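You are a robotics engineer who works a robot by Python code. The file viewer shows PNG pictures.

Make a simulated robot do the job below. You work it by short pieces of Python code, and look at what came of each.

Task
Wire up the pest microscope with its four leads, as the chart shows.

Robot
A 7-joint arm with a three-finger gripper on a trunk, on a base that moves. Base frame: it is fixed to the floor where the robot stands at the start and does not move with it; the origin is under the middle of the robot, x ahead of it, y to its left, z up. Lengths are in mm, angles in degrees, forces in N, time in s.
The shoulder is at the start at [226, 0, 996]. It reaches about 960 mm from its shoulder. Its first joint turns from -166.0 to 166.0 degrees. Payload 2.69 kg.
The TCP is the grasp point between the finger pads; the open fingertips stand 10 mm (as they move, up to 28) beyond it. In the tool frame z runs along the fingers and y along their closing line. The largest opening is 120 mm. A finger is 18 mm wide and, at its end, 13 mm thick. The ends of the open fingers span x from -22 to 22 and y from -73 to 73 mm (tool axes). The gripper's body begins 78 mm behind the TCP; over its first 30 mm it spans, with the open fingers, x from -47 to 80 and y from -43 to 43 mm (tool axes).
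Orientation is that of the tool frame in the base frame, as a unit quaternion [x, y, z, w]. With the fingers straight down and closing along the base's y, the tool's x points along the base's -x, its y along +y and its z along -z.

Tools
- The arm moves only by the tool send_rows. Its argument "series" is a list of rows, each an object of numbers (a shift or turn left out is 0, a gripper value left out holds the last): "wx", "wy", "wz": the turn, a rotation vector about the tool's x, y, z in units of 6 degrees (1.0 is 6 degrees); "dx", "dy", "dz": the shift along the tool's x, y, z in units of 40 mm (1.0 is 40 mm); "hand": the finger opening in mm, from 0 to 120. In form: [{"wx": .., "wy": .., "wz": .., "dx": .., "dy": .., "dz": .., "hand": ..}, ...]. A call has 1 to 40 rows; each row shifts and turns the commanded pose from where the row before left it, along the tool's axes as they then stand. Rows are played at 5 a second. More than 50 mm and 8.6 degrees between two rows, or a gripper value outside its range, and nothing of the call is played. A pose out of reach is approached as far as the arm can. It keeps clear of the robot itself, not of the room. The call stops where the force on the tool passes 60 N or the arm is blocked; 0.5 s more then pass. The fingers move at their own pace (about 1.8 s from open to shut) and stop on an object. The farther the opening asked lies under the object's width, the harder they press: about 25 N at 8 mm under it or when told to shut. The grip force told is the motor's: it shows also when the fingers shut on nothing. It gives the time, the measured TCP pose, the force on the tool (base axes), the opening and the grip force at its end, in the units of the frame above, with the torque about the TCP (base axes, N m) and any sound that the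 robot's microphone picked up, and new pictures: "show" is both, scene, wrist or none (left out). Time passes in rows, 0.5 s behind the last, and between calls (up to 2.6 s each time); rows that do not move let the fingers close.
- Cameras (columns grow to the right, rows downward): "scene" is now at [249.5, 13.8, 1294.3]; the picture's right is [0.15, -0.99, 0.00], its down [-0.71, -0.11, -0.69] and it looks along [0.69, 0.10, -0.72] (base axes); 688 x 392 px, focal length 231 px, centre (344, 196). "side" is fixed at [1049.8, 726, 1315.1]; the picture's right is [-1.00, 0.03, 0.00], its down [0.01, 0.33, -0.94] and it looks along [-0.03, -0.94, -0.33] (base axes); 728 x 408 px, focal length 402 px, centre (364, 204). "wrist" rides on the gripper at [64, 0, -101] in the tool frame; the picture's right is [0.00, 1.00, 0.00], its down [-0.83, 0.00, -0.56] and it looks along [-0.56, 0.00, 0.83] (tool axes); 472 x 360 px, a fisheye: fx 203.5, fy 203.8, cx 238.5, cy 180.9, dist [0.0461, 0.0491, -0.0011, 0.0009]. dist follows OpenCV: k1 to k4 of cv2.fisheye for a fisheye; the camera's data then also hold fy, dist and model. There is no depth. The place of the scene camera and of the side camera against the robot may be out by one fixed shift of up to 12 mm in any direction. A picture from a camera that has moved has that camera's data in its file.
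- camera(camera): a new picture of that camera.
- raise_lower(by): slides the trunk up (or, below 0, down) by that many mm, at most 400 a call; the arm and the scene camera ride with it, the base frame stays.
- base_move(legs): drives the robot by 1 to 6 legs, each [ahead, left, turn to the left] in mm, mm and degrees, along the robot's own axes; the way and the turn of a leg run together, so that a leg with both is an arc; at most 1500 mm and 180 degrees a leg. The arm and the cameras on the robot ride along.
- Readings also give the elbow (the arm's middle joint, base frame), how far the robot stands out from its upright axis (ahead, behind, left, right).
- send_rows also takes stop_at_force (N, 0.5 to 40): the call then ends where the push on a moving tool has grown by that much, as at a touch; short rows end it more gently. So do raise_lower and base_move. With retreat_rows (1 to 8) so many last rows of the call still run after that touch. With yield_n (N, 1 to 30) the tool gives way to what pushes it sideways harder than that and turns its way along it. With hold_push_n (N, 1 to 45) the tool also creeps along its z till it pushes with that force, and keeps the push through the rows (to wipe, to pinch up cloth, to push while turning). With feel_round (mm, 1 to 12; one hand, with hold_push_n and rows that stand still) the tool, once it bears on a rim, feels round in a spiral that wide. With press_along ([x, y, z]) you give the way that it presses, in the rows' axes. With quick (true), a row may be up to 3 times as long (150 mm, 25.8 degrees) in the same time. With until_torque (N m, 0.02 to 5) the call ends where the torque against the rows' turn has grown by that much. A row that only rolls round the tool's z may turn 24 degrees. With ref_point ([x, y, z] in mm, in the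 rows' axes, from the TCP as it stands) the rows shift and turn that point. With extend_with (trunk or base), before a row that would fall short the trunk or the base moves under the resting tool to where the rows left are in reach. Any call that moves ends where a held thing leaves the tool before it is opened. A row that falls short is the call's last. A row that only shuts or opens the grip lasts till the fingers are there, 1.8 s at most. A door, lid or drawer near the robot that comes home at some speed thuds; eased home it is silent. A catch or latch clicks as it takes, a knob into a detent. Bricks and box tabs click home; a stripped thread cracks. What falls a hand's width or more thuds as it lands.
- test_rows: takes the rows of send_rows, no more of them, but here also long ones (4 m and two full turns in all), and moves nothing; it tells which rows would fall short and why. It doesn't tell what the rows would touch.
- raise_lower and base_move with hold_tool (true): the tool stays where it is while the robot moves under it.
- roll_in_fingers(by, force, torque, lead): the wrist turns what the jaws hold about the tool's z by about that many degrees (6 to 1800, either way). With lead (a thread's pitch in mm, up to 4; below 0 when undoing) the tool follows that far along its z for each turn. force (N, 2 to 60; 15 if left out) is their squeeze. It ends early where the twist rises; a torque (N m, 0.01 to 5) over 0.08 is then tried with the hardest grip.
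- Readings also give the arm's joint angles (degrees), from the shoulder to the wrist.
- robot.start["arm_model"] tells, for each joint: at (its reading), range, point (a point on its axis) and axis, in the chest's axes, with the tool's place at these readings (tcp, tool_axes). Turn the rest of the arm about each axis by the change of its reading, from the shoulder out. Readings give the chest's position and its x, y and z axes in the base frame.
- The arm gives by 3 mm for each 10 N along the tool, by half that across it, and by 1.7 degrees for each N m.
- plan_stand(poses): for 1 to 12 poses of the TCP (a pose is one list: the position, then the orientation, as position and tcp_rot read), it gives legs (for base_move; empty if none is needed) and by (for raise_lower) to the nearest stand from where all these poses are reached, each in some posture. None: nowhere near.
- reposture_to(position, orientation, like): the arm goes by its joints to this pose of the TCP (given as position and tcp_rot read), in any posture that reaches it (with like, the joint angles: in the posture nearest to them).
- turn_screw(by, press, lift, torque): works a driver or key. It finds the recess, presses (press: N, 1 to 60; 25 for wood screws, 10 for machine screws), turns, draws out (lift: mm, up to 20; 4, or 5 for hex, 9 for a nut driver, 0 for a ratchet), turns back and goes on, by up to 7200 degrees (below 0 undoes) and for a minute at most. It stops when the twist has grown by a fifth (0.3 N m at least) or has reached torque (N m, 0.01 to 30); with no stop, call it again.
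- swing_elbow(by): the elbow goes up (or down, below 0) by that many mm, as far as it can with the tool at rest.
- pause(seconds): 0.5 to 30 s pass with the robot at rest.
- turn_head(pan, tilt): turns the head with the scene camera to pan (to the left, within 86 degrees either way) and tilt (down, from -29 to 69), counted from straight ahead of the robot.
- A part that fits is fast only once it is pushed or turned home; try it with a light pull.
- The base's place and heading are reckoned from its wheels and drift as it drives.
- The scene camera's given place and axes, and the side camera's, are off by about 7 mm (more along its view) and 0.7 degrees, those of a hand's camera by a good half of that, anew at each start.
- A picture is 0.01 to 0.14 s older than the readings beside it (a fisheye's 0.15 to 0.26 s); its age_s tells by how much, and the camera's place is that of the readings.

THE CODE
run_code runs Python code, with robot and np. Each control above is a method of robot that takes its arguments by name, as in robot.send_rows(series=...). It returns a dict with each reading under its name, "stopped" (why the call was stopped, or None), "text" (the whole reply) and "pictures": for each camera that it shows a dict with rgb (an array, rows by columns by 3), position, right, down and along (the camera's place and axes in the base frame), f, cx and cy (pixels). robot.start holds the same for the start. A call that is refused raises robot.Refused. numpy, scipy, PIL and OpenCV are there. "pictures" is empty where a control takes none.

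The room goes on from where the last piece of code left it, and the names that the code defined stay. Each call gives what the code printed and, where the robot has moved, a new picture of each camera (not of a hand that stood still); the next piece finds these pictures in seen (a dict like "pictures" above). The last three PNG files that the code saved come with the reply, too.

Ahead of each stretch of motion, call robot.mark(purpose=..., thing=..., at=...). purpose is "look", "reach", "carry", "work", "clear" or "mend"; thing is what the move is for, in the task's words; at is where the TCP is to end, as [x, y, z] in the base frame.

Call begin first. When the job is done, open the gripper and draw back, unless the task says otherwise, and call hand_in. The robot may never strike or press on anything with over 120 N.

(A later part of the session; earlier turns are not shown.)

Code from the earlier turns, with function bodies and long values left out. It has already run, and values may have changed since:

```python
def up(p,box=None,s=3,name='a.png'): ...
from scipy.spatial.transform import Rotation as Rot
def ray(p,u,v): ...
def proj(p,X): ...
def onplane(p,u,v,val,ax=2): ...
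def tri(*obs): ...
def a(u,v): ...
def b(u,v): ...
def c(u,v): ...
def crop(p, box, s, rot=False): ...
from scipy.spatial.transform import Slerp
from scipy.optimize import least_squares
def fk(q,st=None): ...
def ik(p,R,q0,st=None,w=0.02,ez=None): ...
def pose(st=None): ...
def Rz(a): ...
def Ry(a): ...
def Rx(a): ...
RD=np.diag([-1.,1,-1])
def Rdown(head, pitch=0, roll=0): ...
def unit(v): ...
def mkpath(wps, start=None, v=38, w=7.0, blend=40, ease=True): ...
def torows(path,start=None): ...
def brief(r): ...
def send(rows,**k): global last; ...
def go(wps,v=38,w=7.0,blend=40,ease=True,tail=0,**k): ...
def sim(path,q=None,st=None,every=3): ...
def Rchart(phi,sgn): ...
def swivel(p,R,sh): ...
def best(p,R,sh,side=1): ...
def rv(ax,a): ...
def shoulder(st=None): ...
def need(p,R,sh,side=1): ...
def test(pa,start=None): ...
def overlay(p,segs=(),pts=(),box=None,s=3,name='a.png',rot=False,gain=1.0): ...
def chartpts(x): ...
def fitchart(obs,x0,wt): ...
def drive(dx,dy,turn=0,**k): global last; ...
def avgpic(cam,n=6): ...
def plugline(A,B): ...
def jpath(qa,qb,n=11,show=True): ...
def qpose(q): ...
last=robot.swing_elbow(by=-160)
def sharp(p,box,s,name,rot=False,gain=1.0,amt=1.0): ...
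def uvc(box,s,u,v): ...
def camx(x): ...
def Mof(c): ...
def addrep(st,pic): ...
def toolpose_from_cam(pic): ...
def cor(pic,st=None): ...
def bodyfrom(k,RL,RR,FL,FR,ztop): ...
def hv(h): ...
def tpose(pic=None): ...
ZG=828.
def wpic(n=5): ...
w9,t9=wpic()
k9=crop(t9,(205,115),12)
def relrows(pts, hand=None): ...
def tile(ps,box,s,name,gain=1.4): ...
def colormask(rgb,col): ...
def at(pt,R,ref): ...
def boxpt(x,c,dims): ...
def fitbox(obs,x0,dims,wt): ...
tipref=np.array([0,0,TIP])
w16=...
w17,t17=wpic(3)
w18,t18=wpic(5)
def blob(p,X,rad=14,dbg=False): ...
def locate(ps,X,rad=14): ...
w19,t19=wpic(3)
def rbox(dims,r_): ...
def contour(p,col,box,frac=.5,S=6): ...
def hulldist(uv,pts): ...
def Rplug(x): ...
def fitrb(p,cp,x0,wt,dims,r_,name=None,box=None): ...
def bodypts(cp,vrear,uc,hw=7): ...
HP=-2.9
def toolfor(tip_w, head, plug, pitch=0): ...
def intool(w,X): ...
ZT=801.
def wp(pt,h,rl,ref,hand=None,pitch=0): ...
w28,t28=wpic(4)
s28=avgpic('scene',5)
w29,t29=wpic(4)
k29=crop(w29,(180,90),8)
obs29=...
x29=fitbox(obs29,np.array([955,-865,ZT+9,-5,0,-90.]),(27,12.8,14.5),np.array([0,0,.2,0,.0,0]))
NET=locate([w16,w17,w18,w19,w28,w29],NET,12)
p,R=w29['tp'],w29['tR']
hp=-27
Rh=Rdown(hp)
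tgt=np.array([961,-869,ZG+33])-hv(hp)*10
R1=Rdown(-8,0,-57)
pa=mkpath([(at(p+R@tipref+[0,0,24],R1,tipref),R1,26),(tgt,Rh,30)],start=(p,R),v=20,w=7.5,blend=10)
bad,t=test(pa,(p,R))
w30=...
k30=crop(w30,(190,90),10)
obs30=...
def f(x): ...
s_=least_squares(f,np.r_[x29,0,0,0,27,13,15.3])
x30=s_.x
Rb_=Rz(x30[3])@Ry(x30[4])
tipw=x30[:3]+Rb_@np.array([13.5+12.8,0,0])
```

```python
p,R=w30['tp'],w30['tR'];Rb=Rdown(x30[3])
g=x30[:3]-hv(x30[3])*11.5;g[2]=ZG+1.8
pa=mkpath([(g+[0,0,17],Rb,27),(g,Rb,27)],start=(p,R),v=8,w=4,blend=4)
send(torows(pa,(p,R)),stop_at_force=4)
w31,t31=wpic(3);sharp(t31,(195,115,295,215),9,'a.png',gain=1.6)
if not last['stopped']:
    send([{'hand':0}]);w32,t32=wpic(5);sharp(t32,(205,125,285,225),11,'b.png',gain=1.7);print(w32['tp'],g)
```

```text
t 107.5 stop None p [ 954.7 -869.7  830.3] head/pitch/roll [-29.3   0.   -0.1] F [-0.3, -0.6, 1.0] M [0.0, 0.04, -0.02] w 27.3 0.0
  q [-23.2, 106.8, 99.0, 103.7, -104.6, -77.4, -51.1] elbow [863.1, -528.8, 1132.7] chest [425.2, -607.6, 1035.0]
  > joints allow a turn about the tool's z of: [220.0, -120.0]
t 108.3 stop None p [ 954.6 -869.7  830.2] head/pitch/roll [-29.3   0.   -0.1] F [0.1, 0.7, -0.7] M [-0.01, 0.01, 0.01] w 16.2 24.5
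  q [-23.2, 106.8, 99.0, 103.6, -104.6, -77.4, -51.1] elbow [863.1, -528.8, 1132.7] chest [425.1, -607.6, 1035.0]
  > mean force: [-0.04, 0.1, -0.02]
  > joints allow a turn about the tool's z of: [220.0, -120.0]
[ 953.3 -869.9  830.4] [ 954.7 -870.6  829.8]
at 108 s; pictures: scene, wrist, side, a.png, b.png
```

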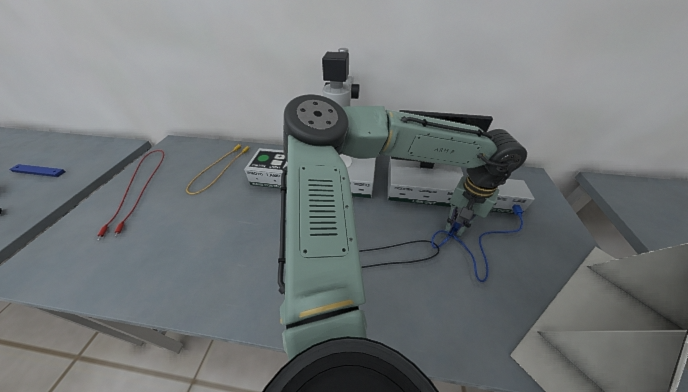

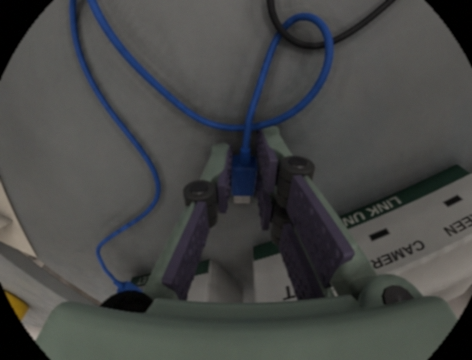

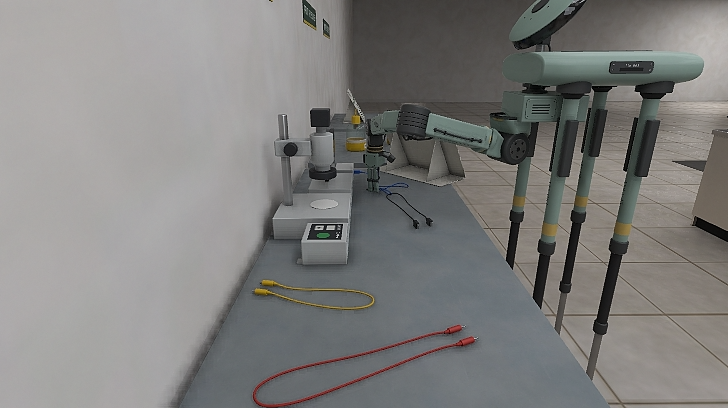

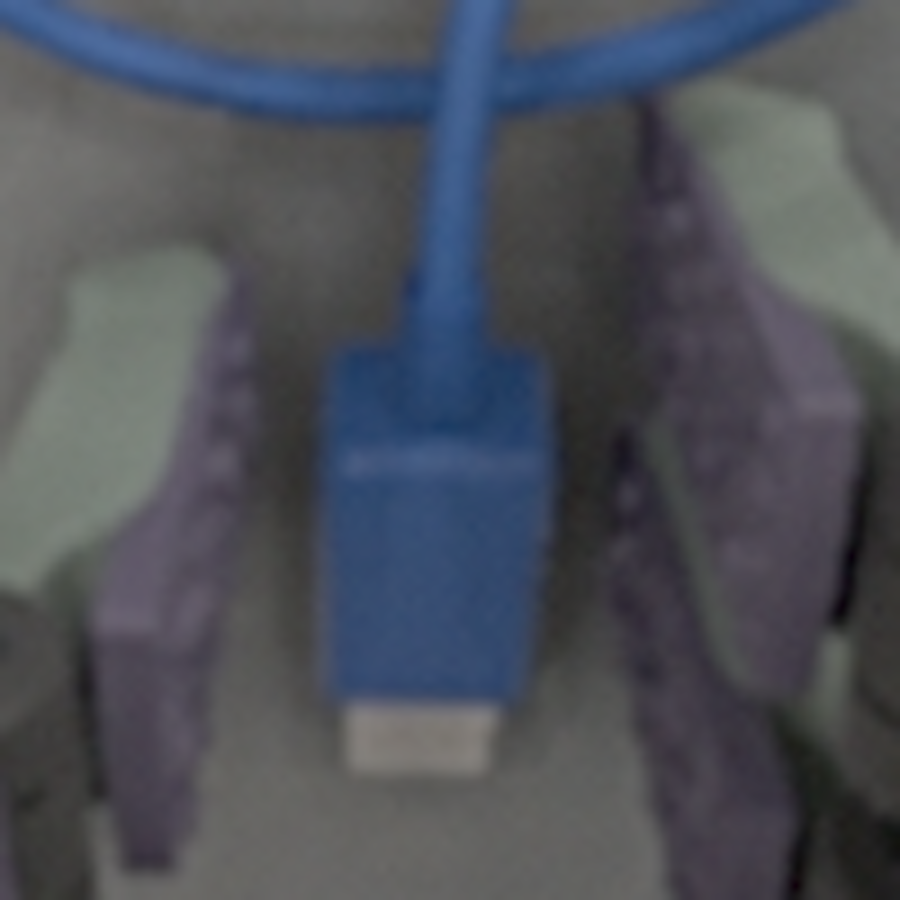

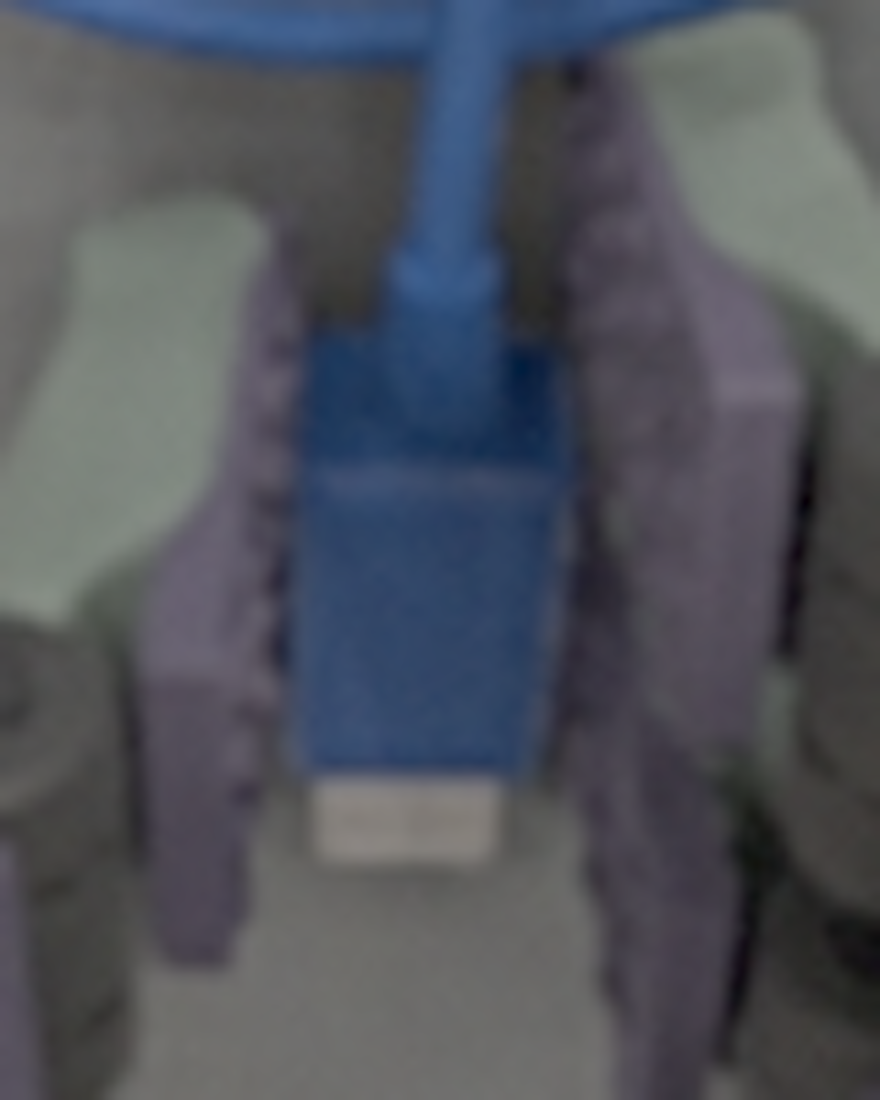

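```python
def fitin(p,obs,x0,wt):
    # obs: (point in plug frame [x to nose, y wide, z down], pixel); plug axes in tool frame Rplug(x)
    def f(x): return np.concatenate([proj(p,np.array(x[:3])+Rplug(x)@np.array(c,float))-np.array(o[1:]) for c,o in obs]+[(x-x0)*wt])
    s_=least_squares(f,x0);print(s_.x.round(2).tolist(),'res',s_.fun[:2*len(obs)]);return s_.x
k32=crop(t32,(205,125),11);L=13.5;Wd=7.8;Hh=6.4;NL=26.2
ob=[((-L,Wd,-Hh),k32(305,472)),((-L,-Wd,-Hh),k32(575,474)),((L,Wd,-Hh),k32(298,777)),((L,-Wd,-Hh),k32(535,780)),((-L,Wd,Hh),k32(310,335)),((-L,-Wd,Hh),k32(560,340)),((NL,5.85,-4),k32(314,866)),((NL,-5.85,-4),k32(499,868))]
xp=fitin(t32,ob,np.array([-11.5,0,19,0,-13,0.]),np.array([0,0,.3,0,0,.5]))
# same model on the plug that stood level on the table (wide axis upright)
ob9=[((-L,7,-7.4),k9(415,422)),((-L,-7,-7.4),k9(700,425)),((L,7,-7.4),k9(415,878)),((L,-7,-7.4),k9(668,878)),((-L,6.7,7.4),k9(432,325)),((-L,-6.7,7.4),k9(668,328)),((NL,4.1,-5.85),k9(452,1043)),((NL,-4.1,-5.85),k9(597,1045))]
fitin(t9,ob9,np.array([-3,4,19.3,0,0,0.]),np.array([0,0,.3,0,0,.5]));print(Rplug(xp)@[1,0,0])
```

```text
[-13.66, 0.05, 22.86, 1.66, -12.87, -0.45] res [-0.4  0.1  0.3  0.5 -0.1  0.1  0.1  0.3 -0.4 -0.6  0.3 -0.5  0.9  0.1 -0.7  0.2]
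[-4.34, 4.21, 22.13, 0.53, 2.61, 0.47] res [ 0.4 -0.   0.   0.2 -0.3 -0.  -0.3  0.3 -0.5 -0.5  0.  -0.3  0.5  0.2  0.   0.2]
[-1.  -0.   0.2]
at 108 s; pictures: none, as the robot has not moved
```

```python
plug=dict(R=Rplug([0,0,0,1.3,-13.8,0]),tip=np.array([-36.9,-0.6,25.8]))
P1,R1=toolfor(NET-hv(HP)*14,HP,plug);p,R=w32['tp'],w32['tR']
Rm=Slerp([0,1],Rot.from_matrix([R,R1]))(.25).as_matrix()
pa=mkpath([(at(p+R@plug['tip']+[4,2,22],Rm,plug['tip']),Rm),(P1,R1)],start=(p,R),v=13,w=6,blend=5)
bad,t=test(pa,(p,R));print(len(pa),t,Rot.from_matrix(R1@RD).as_euler('ZYX',degrees=True))
robot.mark(purpose="carry",thing="blue lead's second plug to link unit NET",at=(P1+hv(HP)*26).round().tolist())
if not bad:
    send(torows(pa,(p,R)));w33,t33=wpic(5);print(w33['tp'],P1)
    overlay(w33,[],[NET,w33['tp']+w33['tR']@plug['tip']],(195,135,295,245),11,'a.png',gain=1.6)
```

```text
8 every row is in reach [ -1.6 -13.8  -0.3]
t 110.3 stop None p [ 988.2 -865.   850.8] head/pitch/roll [-1.7 14.1 -0.4] F [-0.1, 0.1, -0.4] M [0.0, -0.01, 0.0] w 16.2 25.1
  q [-25.5, 107.1, 96.3, 108.3, -90.2, -76.8, -84.7] elbow [858.1, -512.7, 1139.8] chest [424.5, -607.4, 1036.4]
  > joints allow a turn about the tool's z of: [250.0, -90.0]
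[ 988.1 -864.7  851.2] [ 989.7 -866.3  851.5]
at 110 s; pictures: scene, wrist, side, a.png
```

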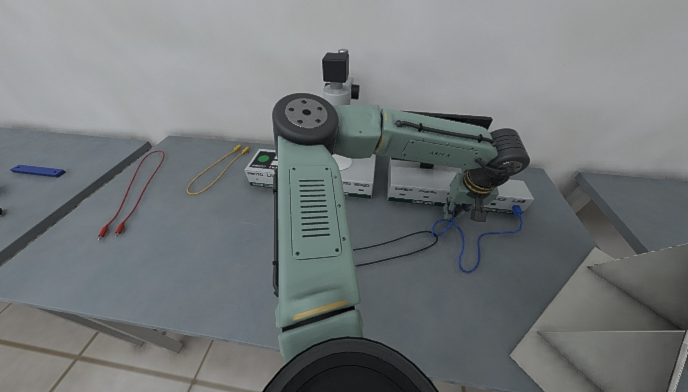

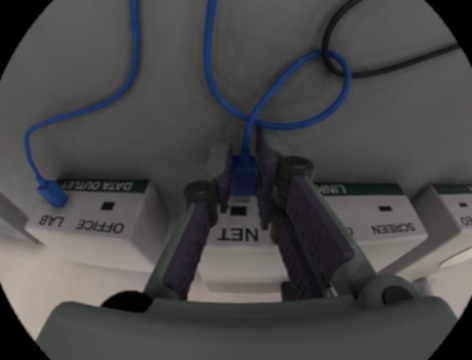

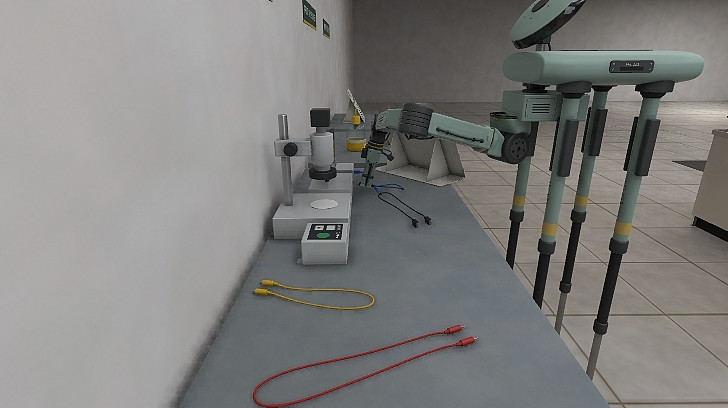

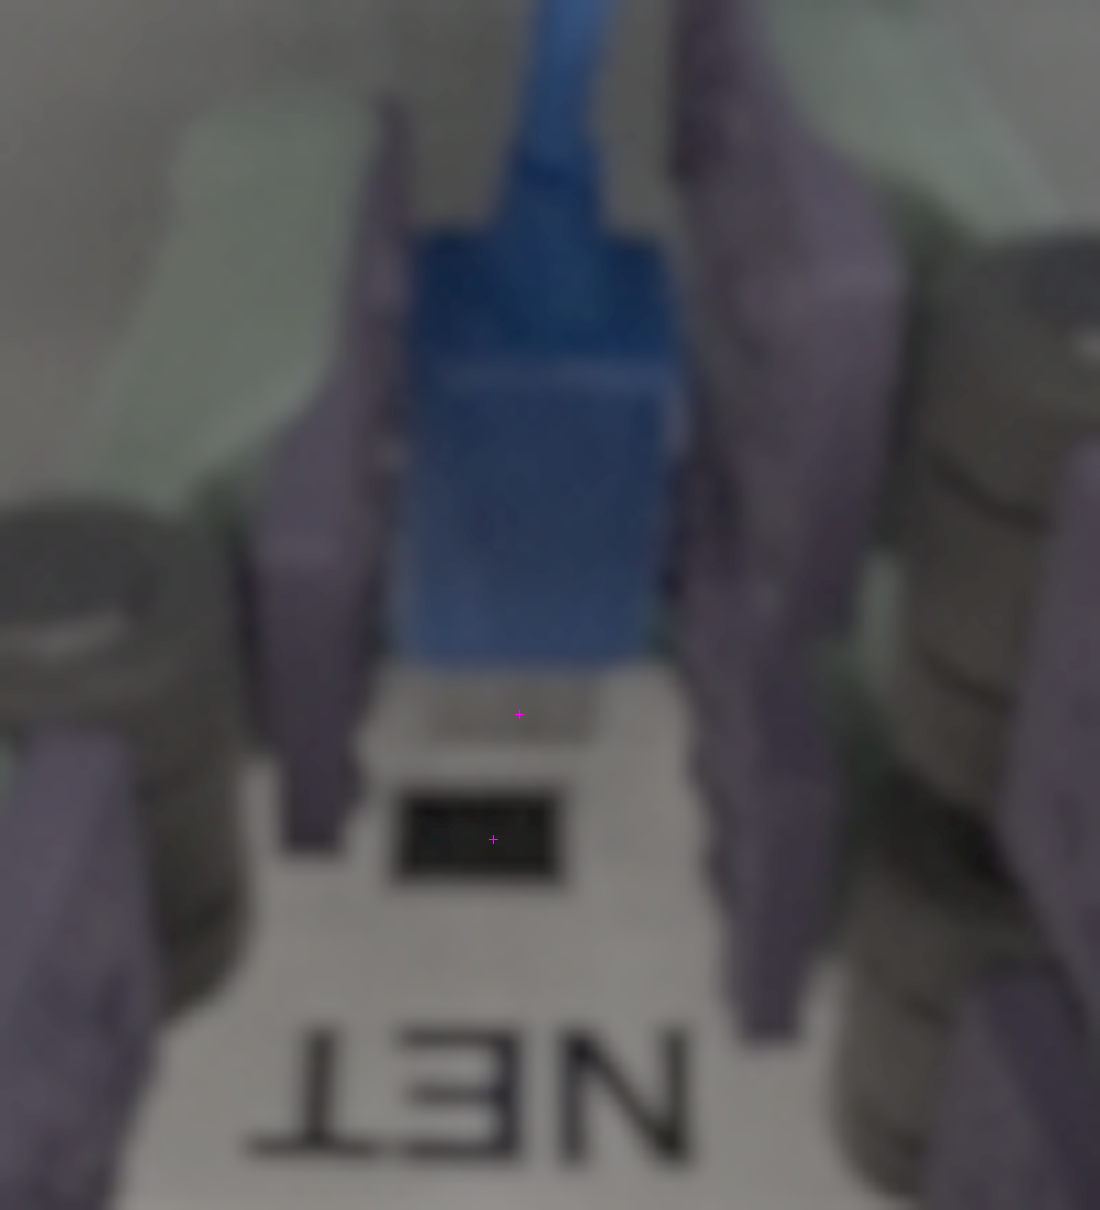

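```python
NET=locate([w17,w18,w28,w29,w33,w33],NET,12)
b_=blob(w33,NET,12)[0];Xs=onplane(w33,*b_,835.5);print(Xs)
def offs(w,X,plug): return plug['R'].T@(intool(w,X)-plug['tip'])
plug['tip'][1]=-1.2
o=offs(w33,Xs,plug);print('socket from tip (ahead, wide, down)',o)
def feed(o,plug,deep=9.,**k):
    d=o[0];pts=[(d*.25,o[1]*.6,o[2]*.6),(d*.55,o[1],o[2]),(d-3,o[1],o[2])]
    n=int(np.ceil((3+deep)/1.5));pts+=[(d-3+1.5*i,o[1],o[2]) for i in range(1,n+1)]
    return send(relrows([tuple(plug['R']@np.array(x)) for x in pts]),stop_at_force=5,**k)
robot.mark(purpose="work",thing="blue plug into link unit NET",at=(w33['tp']+hv(HP)*27).round().tolist())
feed(o,plug)
w34,t34=wpic(4);print('moved',plug['R'].T@intool(w33,w34['tp']));sharp(t34,(195,135,295,245),9,'a.png',gain=1.7)
```

```text
blob [429.2 198.1] area 111 pred [429.1 199.3]
  blob [439.4 201.6] area 98 pred [440.8 202.1]
  blob [245.7 242.4] area 103 pred [246.1 241.8]
  blob [223.  227.4] area 88 pred [224.9 225.9]
  blob [238.  210.4] area 154 pred [239.4 210.8]
  blob [238.  210.4] area 154 pred [239.4 210.8]
[1045.6 -869.4  835.4] [1.3 1.1 0.9 2.4 0.8 0.8]
[1044.6 -870.   835.5]
socket from tip (ahead, wide, down) [14.6  1.9 -0.2]
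t 112.2 stop stopped in row 7: the force on the tool changed by as much as was asked; the commanded pose now lies on the row's line, as far along as the tool got p [1002.9 -867.8  851.7] head/pitch/roll [-1.7 14.1 -0.3] F [0.5, 0.7, 0.2] M [0.02, -0.02, 0.01] w 16.2 25.0
  q [-24.5, 106.4, 96.4, 105.1, -90.2, -77.3, -82.5] elbow [858.2, -517.5, 1134.6] chest [424.6, -607.4, 1036.3]
  > joints allow a turn about the tool's z of: [250.0, -90.0]
  > stopped in row 7: the force on the tool changed by as much as was asked; the commanded pose now lies on the row's line, as far along as the tool got
moved [15.5  1.9  0. ]
at 112 s; pictures: scene, wrist, side, a.png
```

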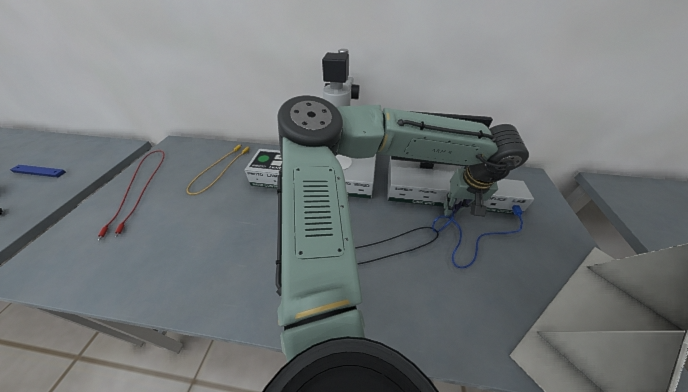

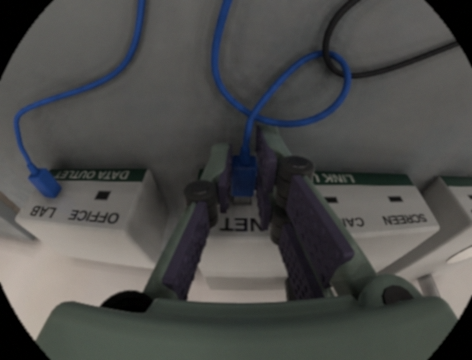

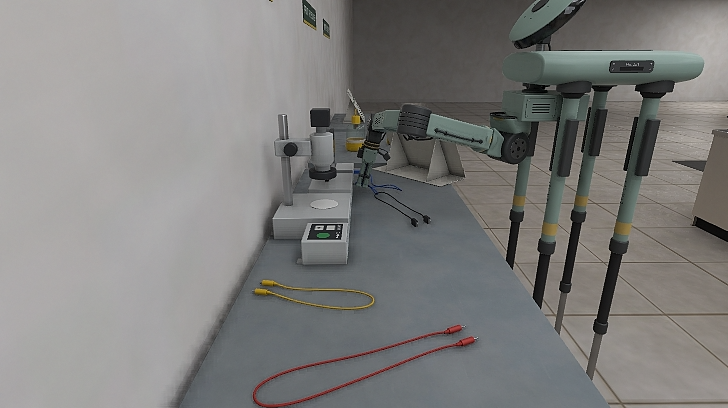

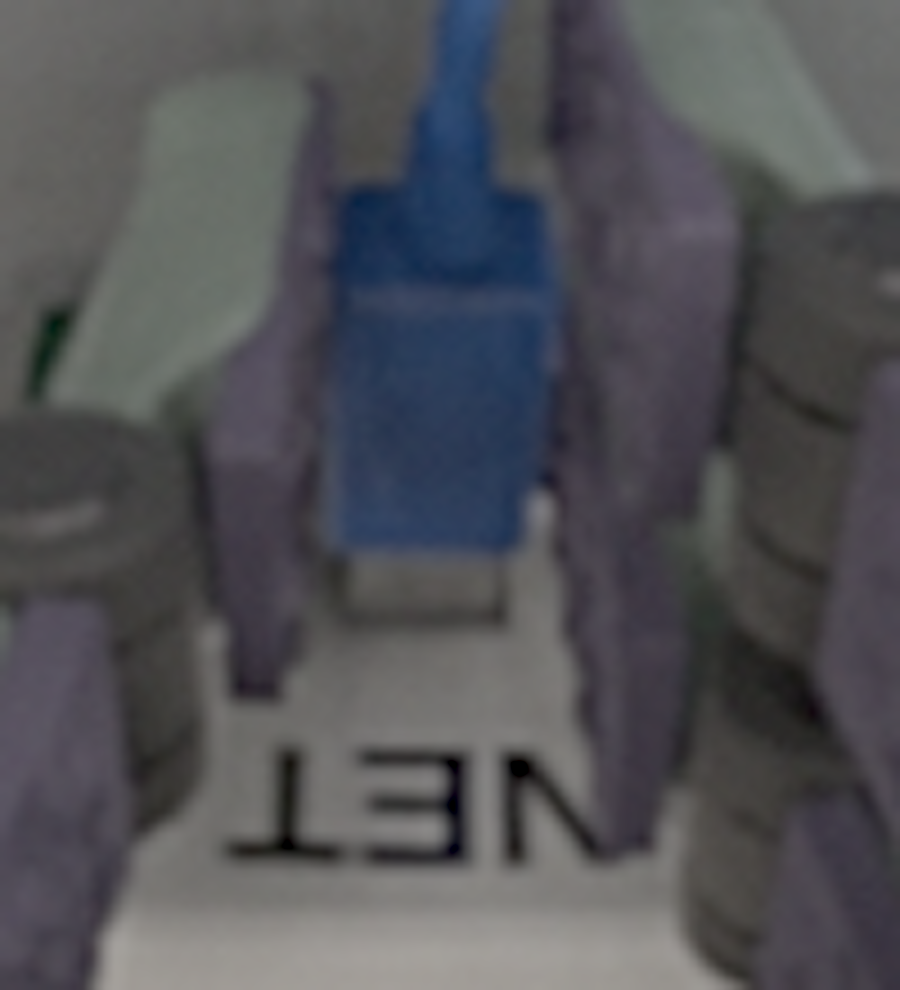

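```python
ax=plug['R'][:,0].round(4).tolist()
send(relrows([tuple(plug['R']@np.array([0,-.3,-.7]))]))
send([{'dx':0}]*8,hold_push_n=14,press_along=ax,feel_round=2)
w35,t35=wpic(4);print('moved',plug['R'].T@intool(w33,w35['tp']));sharp(t35,(195,135,295,245),9,'a.png',gain=1.7)
```

```text
t 112.5 stop None p [1002.6 -867.8  851.8] head/pitch/roll [-1.7 14.  -0.3] F [-0.7, -0.2, -3.1] M [-0.05, 0.05, 0.0] w 16.2 24.5
  q [-24.5, 106.4, 96.4, 105.1, -90.3, -77.4, -82.4] elbow [858.2, -517.5, 1134.6] chest [424.6, -607.4, 1036.3]
  > joints allow a turn about the tool's z of: [250.0, -90.0]
t 116.2 stop stopped in row 8: it sank and bears again, or is held from two sides; the commanded pose is now the measured one p [1014.1 -868.8  852.2] head/pitch/roll [-1.2 12.6  0.1] F [-1.2, 0.7, 1.8] M [-0.04, 0.01, 0.06] w 16.2 24.7
  q [-23.2, 105.5, 96.3, 101.4, -91.4, -78.9, -80.4] elbow [863.8, -527.7, 1130.3] chest [424.6, -607.3, 1036.4]
  > mean force: [-7.08, 1.56, -0.62]
  > joints allow a turn about the tool's z of: [250.0, -90.0]
  > the tool went since the first touch: [9.0, -1.0, 0.8]
  > heard: snap
  > stopped in row 8: it sank and bears again, or is held from two sides; the commanded pose is now the measured one
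moved [26.3  2.8 -0.8]
at 116 s; pictures: scene, wrist, side, a.png
```

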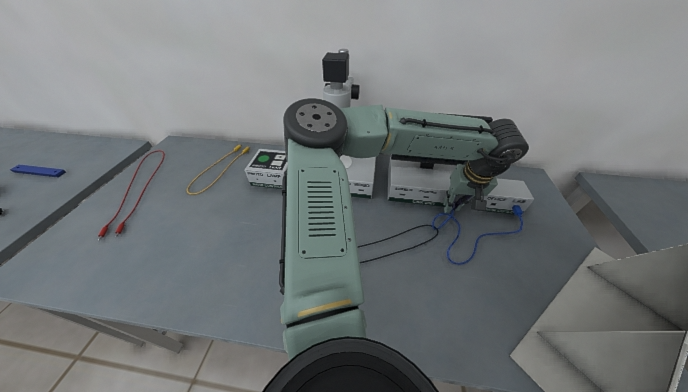

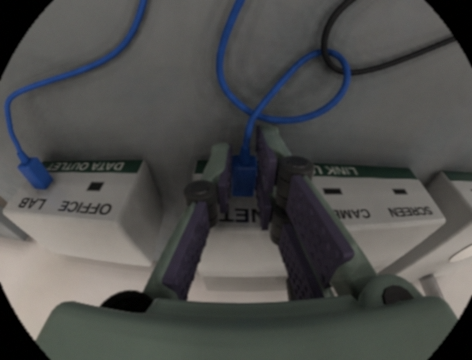

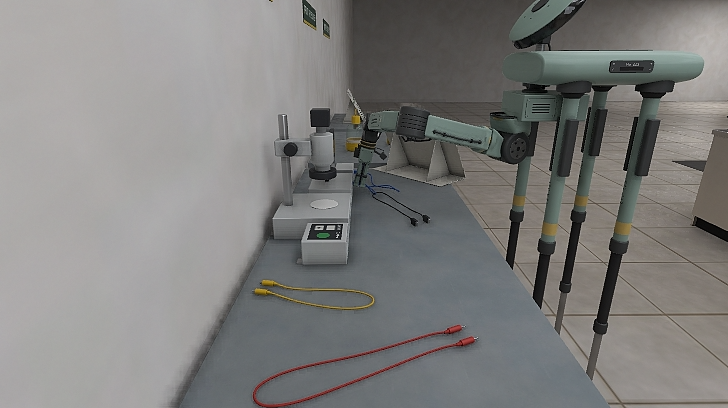

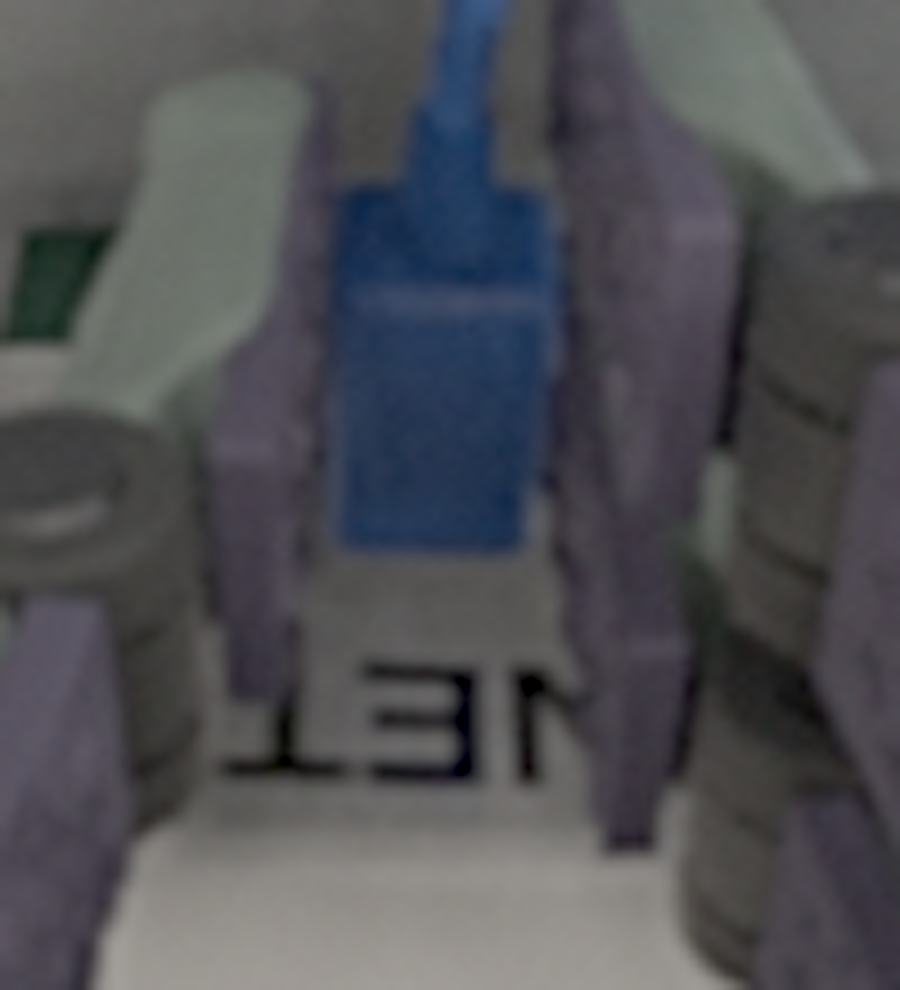

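```python
sharp(s28,(290,238,340,280),20,'a.png',gain=1.6,amt=.8)
sd35=avgpic('side',5);sharp(sd35,(395,200,445,235),20,'b.png',gain=1.7,amt=.6)
CAM=locate([w29,w32,w34,w35],np.array([1049.5,-799,835.5]),11)
SCR=locate([w30,w33,w34,w35],np.array([1053,-729,835.5]),10)
```

```text
blob [258.3 287.1] area 137 pred [259.6 284.7]
  blob [378.7 234.1] area 121 pred [380.5 234.4]
  blob [330.5 199.4] area 65 pred [328.1 200.6]
  blob [331.8 190.8] area 99 pred [332.5 192.8]
[1048.7 -798.8  835.6] [2.3 1.6 1.6 1.6]
  blob [420.7 189.2] area 74 pred [422.4 188.5]
  blob [384.7 208.1] area 66 pred [384. 210.]
  blob [394.9 198.6] area 68 pred [394.2 199.9]
  blob [399.3 191.1] area 64 pred [399.2 193.2]
[1047.3 -733.8  838.2] [1.4 1.1 0.3 0.5]
at 116 s; pictures: a.png, b.png
```

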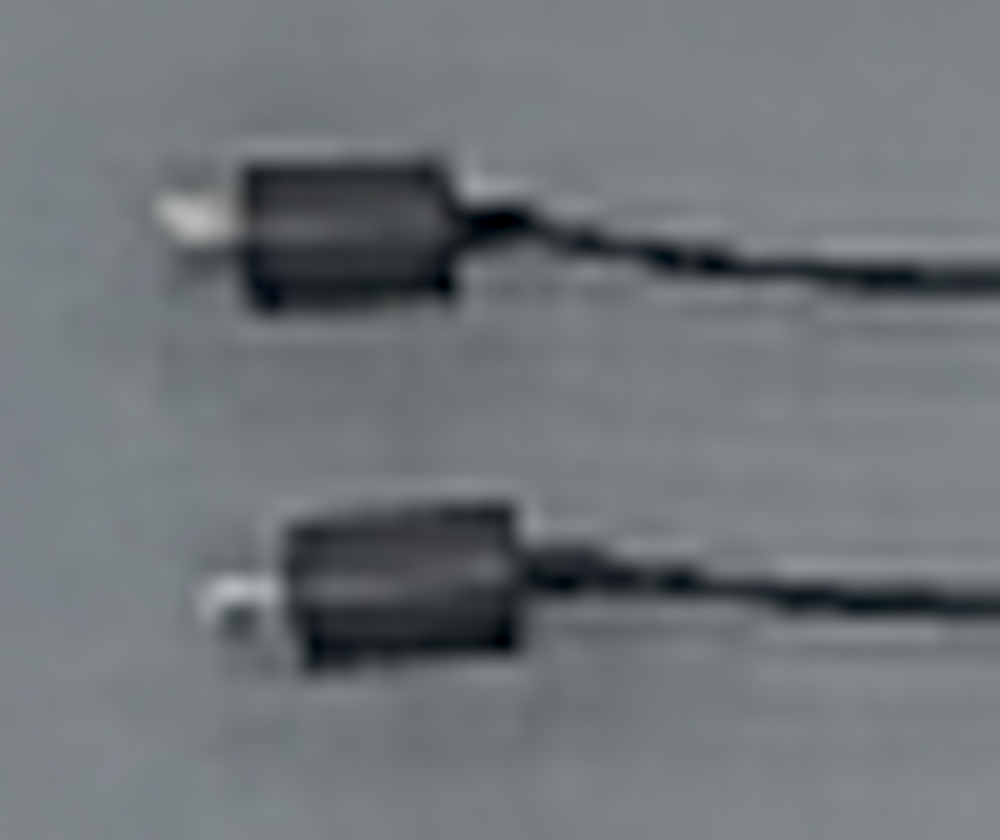

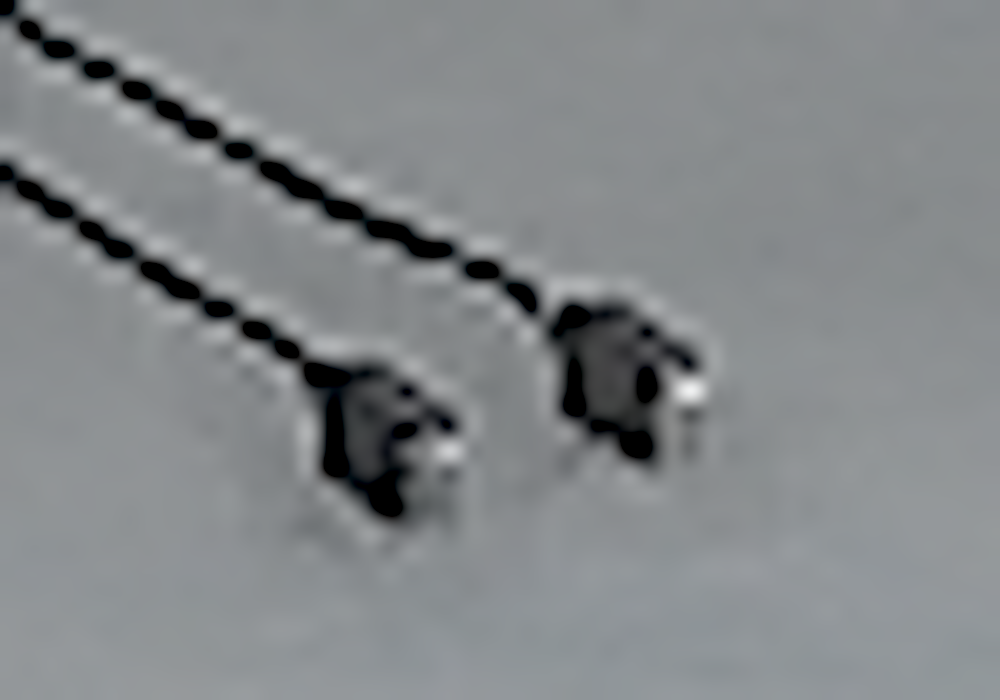

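```python
ka=crop(s28,(290,238),20);kb=crop(sd35,(395,200),20)
for uv in (((450,200),(240,200)),((515,545),(285,560))): print(plugline(onplane(*ka(*uv[0]),ZT+21),onplane(*ka(*uv[1]),ZT+21)))
print('side',onplane(*kb(385,395),ZT+21),onplane(*kb(625,335),ZT+21))
p,R=w35['tp'],w35['tR']
robot.mark(purpose="clear",thing="blue plug in NET",at=(p+R@np.array([14,0,-40])).round().tolist())
send([{'hand':30}])
hk=96;hov=np.array([838,-528,ZG+48])
wps=[(p+R@np.array([6,0,-14]),R,30),(p+R@np.array([25,0,-55]),R,30),(hov,Rdown(hk),26)]
pa=mkpath(wps,start=(p,R),v=30,w=8,blend=12);bad,t=test(pa,(p,R));print(len(pa),t)
robot.mark(purpose="reach",thing="black lead's first plug",at=[round(hov[0]),round(hov[1]),840])
if not bad:
    send(torows(pa,(p,R)));w36,t36=wpic(5);print(w36['tp'],hov);sharp(t36,(185,95,305,215),10,'a.png',gain=1.7)
```

```text
(array([ 848.7, -476.9,  822. ]), np.float64(95.38791262980567), np.float64(26.535573824474508))
(array([ 802. , -493.3,  822. ]), np.float64(99.43649459765965), np.float64(27.270458885878064))
side [ 840.5 -526.1  822. ] [ 795.1 -552.7  822. ]
t 117.0 stop None p [1015.1 -868.6  850.6] head/pitch/roll [-1.2 12.6  0.1] F [-0.1, -0.1, -0.2] M [0.02, 0.02, -0.01] w 30.1 0.0
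  q [-23.2, 105.4, 96.3, 101.3, -91.4, -78.9, -80.3] elbow [863.8, -527.7, 1130.3] chest [424.5, -607.4, 1036.3]
  > mean force: [-0.49, 0.35, 0.52]
  > joints allow a turn about the tool's z of: [250.0, -90.0]
17 every row is in reach
t 121.4 stop None p [ 840.  -526.5  878.3] head/pitch/roll [96.2 -0.1  0.2] F [0.1, -0.1, -0.8] M [0.01, -0.02, 0.01] w 26.0 0.0
  q [-88.2, 103.6, 80.9, 135.7, -106.1, -86.6, -147.4] elbow [585.4, -271.9, 1129.2] chest [424.9, -607.5, 1035.3]
  > joints allow a turn about the tool's z of: [320.0, -20.0]
[ 838.6 -527.2  878.4] [ 838. -528.  876.]
at 121 s; pictures: scene, wrist, side, a.png
```

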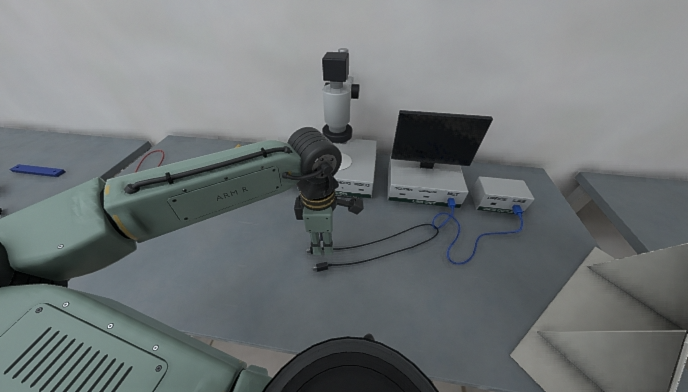

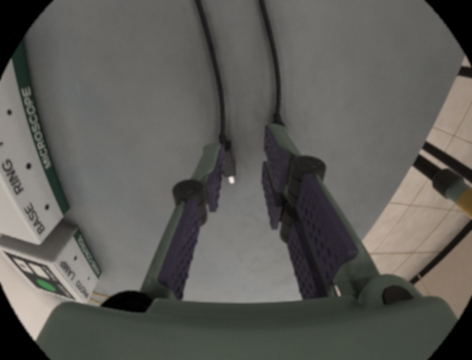

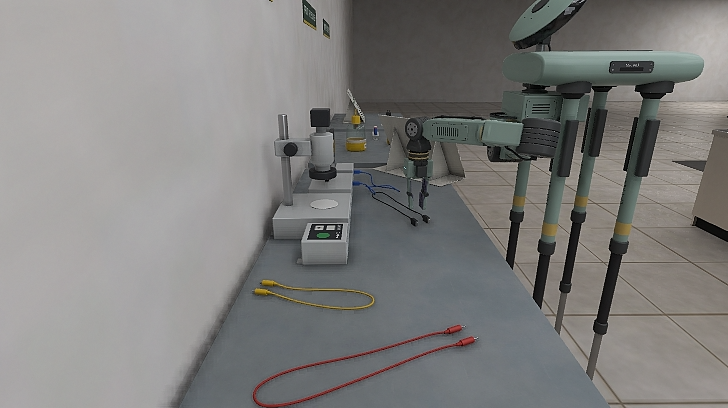

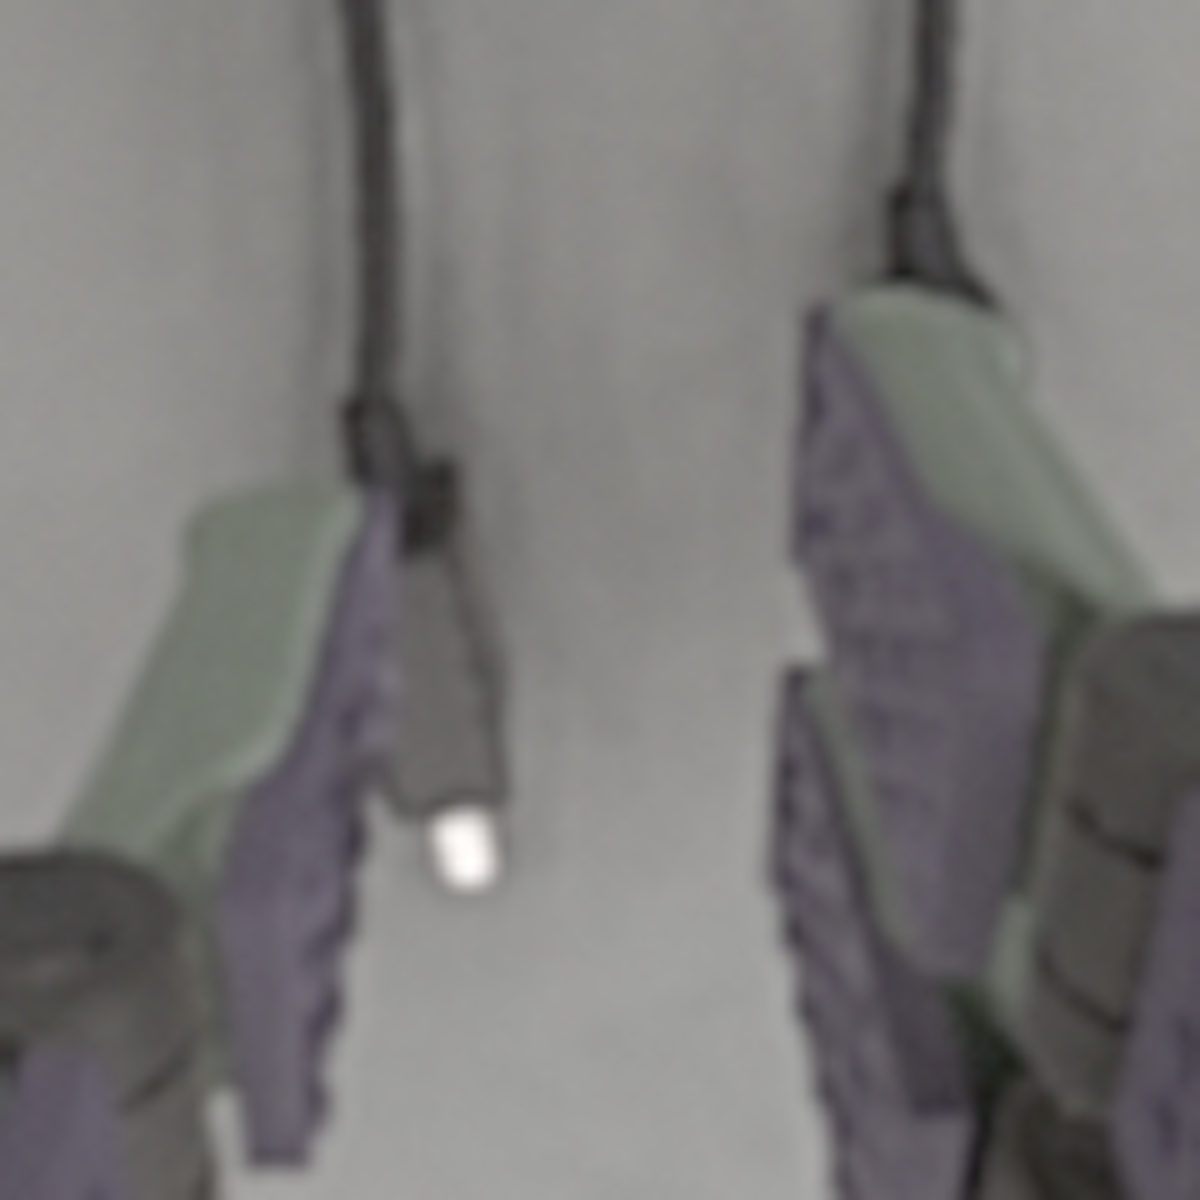

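```python
k36=crop(w36,(185,95),10);zt=ZT+21
RRr,FRr,FLl,NT=onplane(*k36(447,555),zt),onplane(*k36(506,798),zt),onplane(*k36(395,815),zt),onplane(*k36(470,888),zt-3.5);SR=onplane(*k36(372,405),ZT+12)
Fb=(FRr+FLl)/2;print('w',np.linalg.norm(FRr-FLl),'len',plugline(RRr,FRr),plugline(SR,NT),'nose',np.linalg.norm((NT-Fb)[:2]),intool(w36,Fb))
hk=(plugline(RRr,FRr)[1]+plugline(SR,NT)[1])/2
p,R=w36['tp'],w36['tR'];Rb=Rdown(hk)
g=Fb-hv(hk)*13.5;g[2]=ZG+12
pa=mkpath([(g+[0,0,16],Rb,24),(g,Rb,24)],start=(p,R),v=10,w=4,blend=4)
send(torows(pa,(p,R)),stop_at_force=4)
w37,t37=wpic(4);sharp(t37,(195,105,295,205),10,'a.png',gain=1.9);print(w37['tp'],g)
```

```text
w 9.975831108709103 len (array([ 844.4, -504.8,  822. ]), np.float64(107.67937678980765), np.float64(23.926481835061637)) (array([ 849.2, -503.2,  815.8]), np.float64(106.00945712534659), np.float64(46.13637938550187)) nose 11.195183824250151 [-34.3 -10.9  56.3]
t 123.9 stop None p [ 849.9 -507.1  837.6] head/pitch/roll [106.7  -0.1   0.1] F [-1.3, -0.5, 0.0] M [0.02, -0.03, 0.0] w 24.6 0.0
  q [-89.1, 101.2, 88.0, 134.4, -99.5, -83.5, -154.6] elbow [583.4, -261.7, 1106.0] chest [424.9, -607.5, 1035.3]
  > joints allow a turn about the tool's z of: [320.0, -10.0]
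[ 848.5 -506.8  837.6] [ 849.5 -505.   840. ]
at 124 s; pictures: scene, wrist, side, a.png
```

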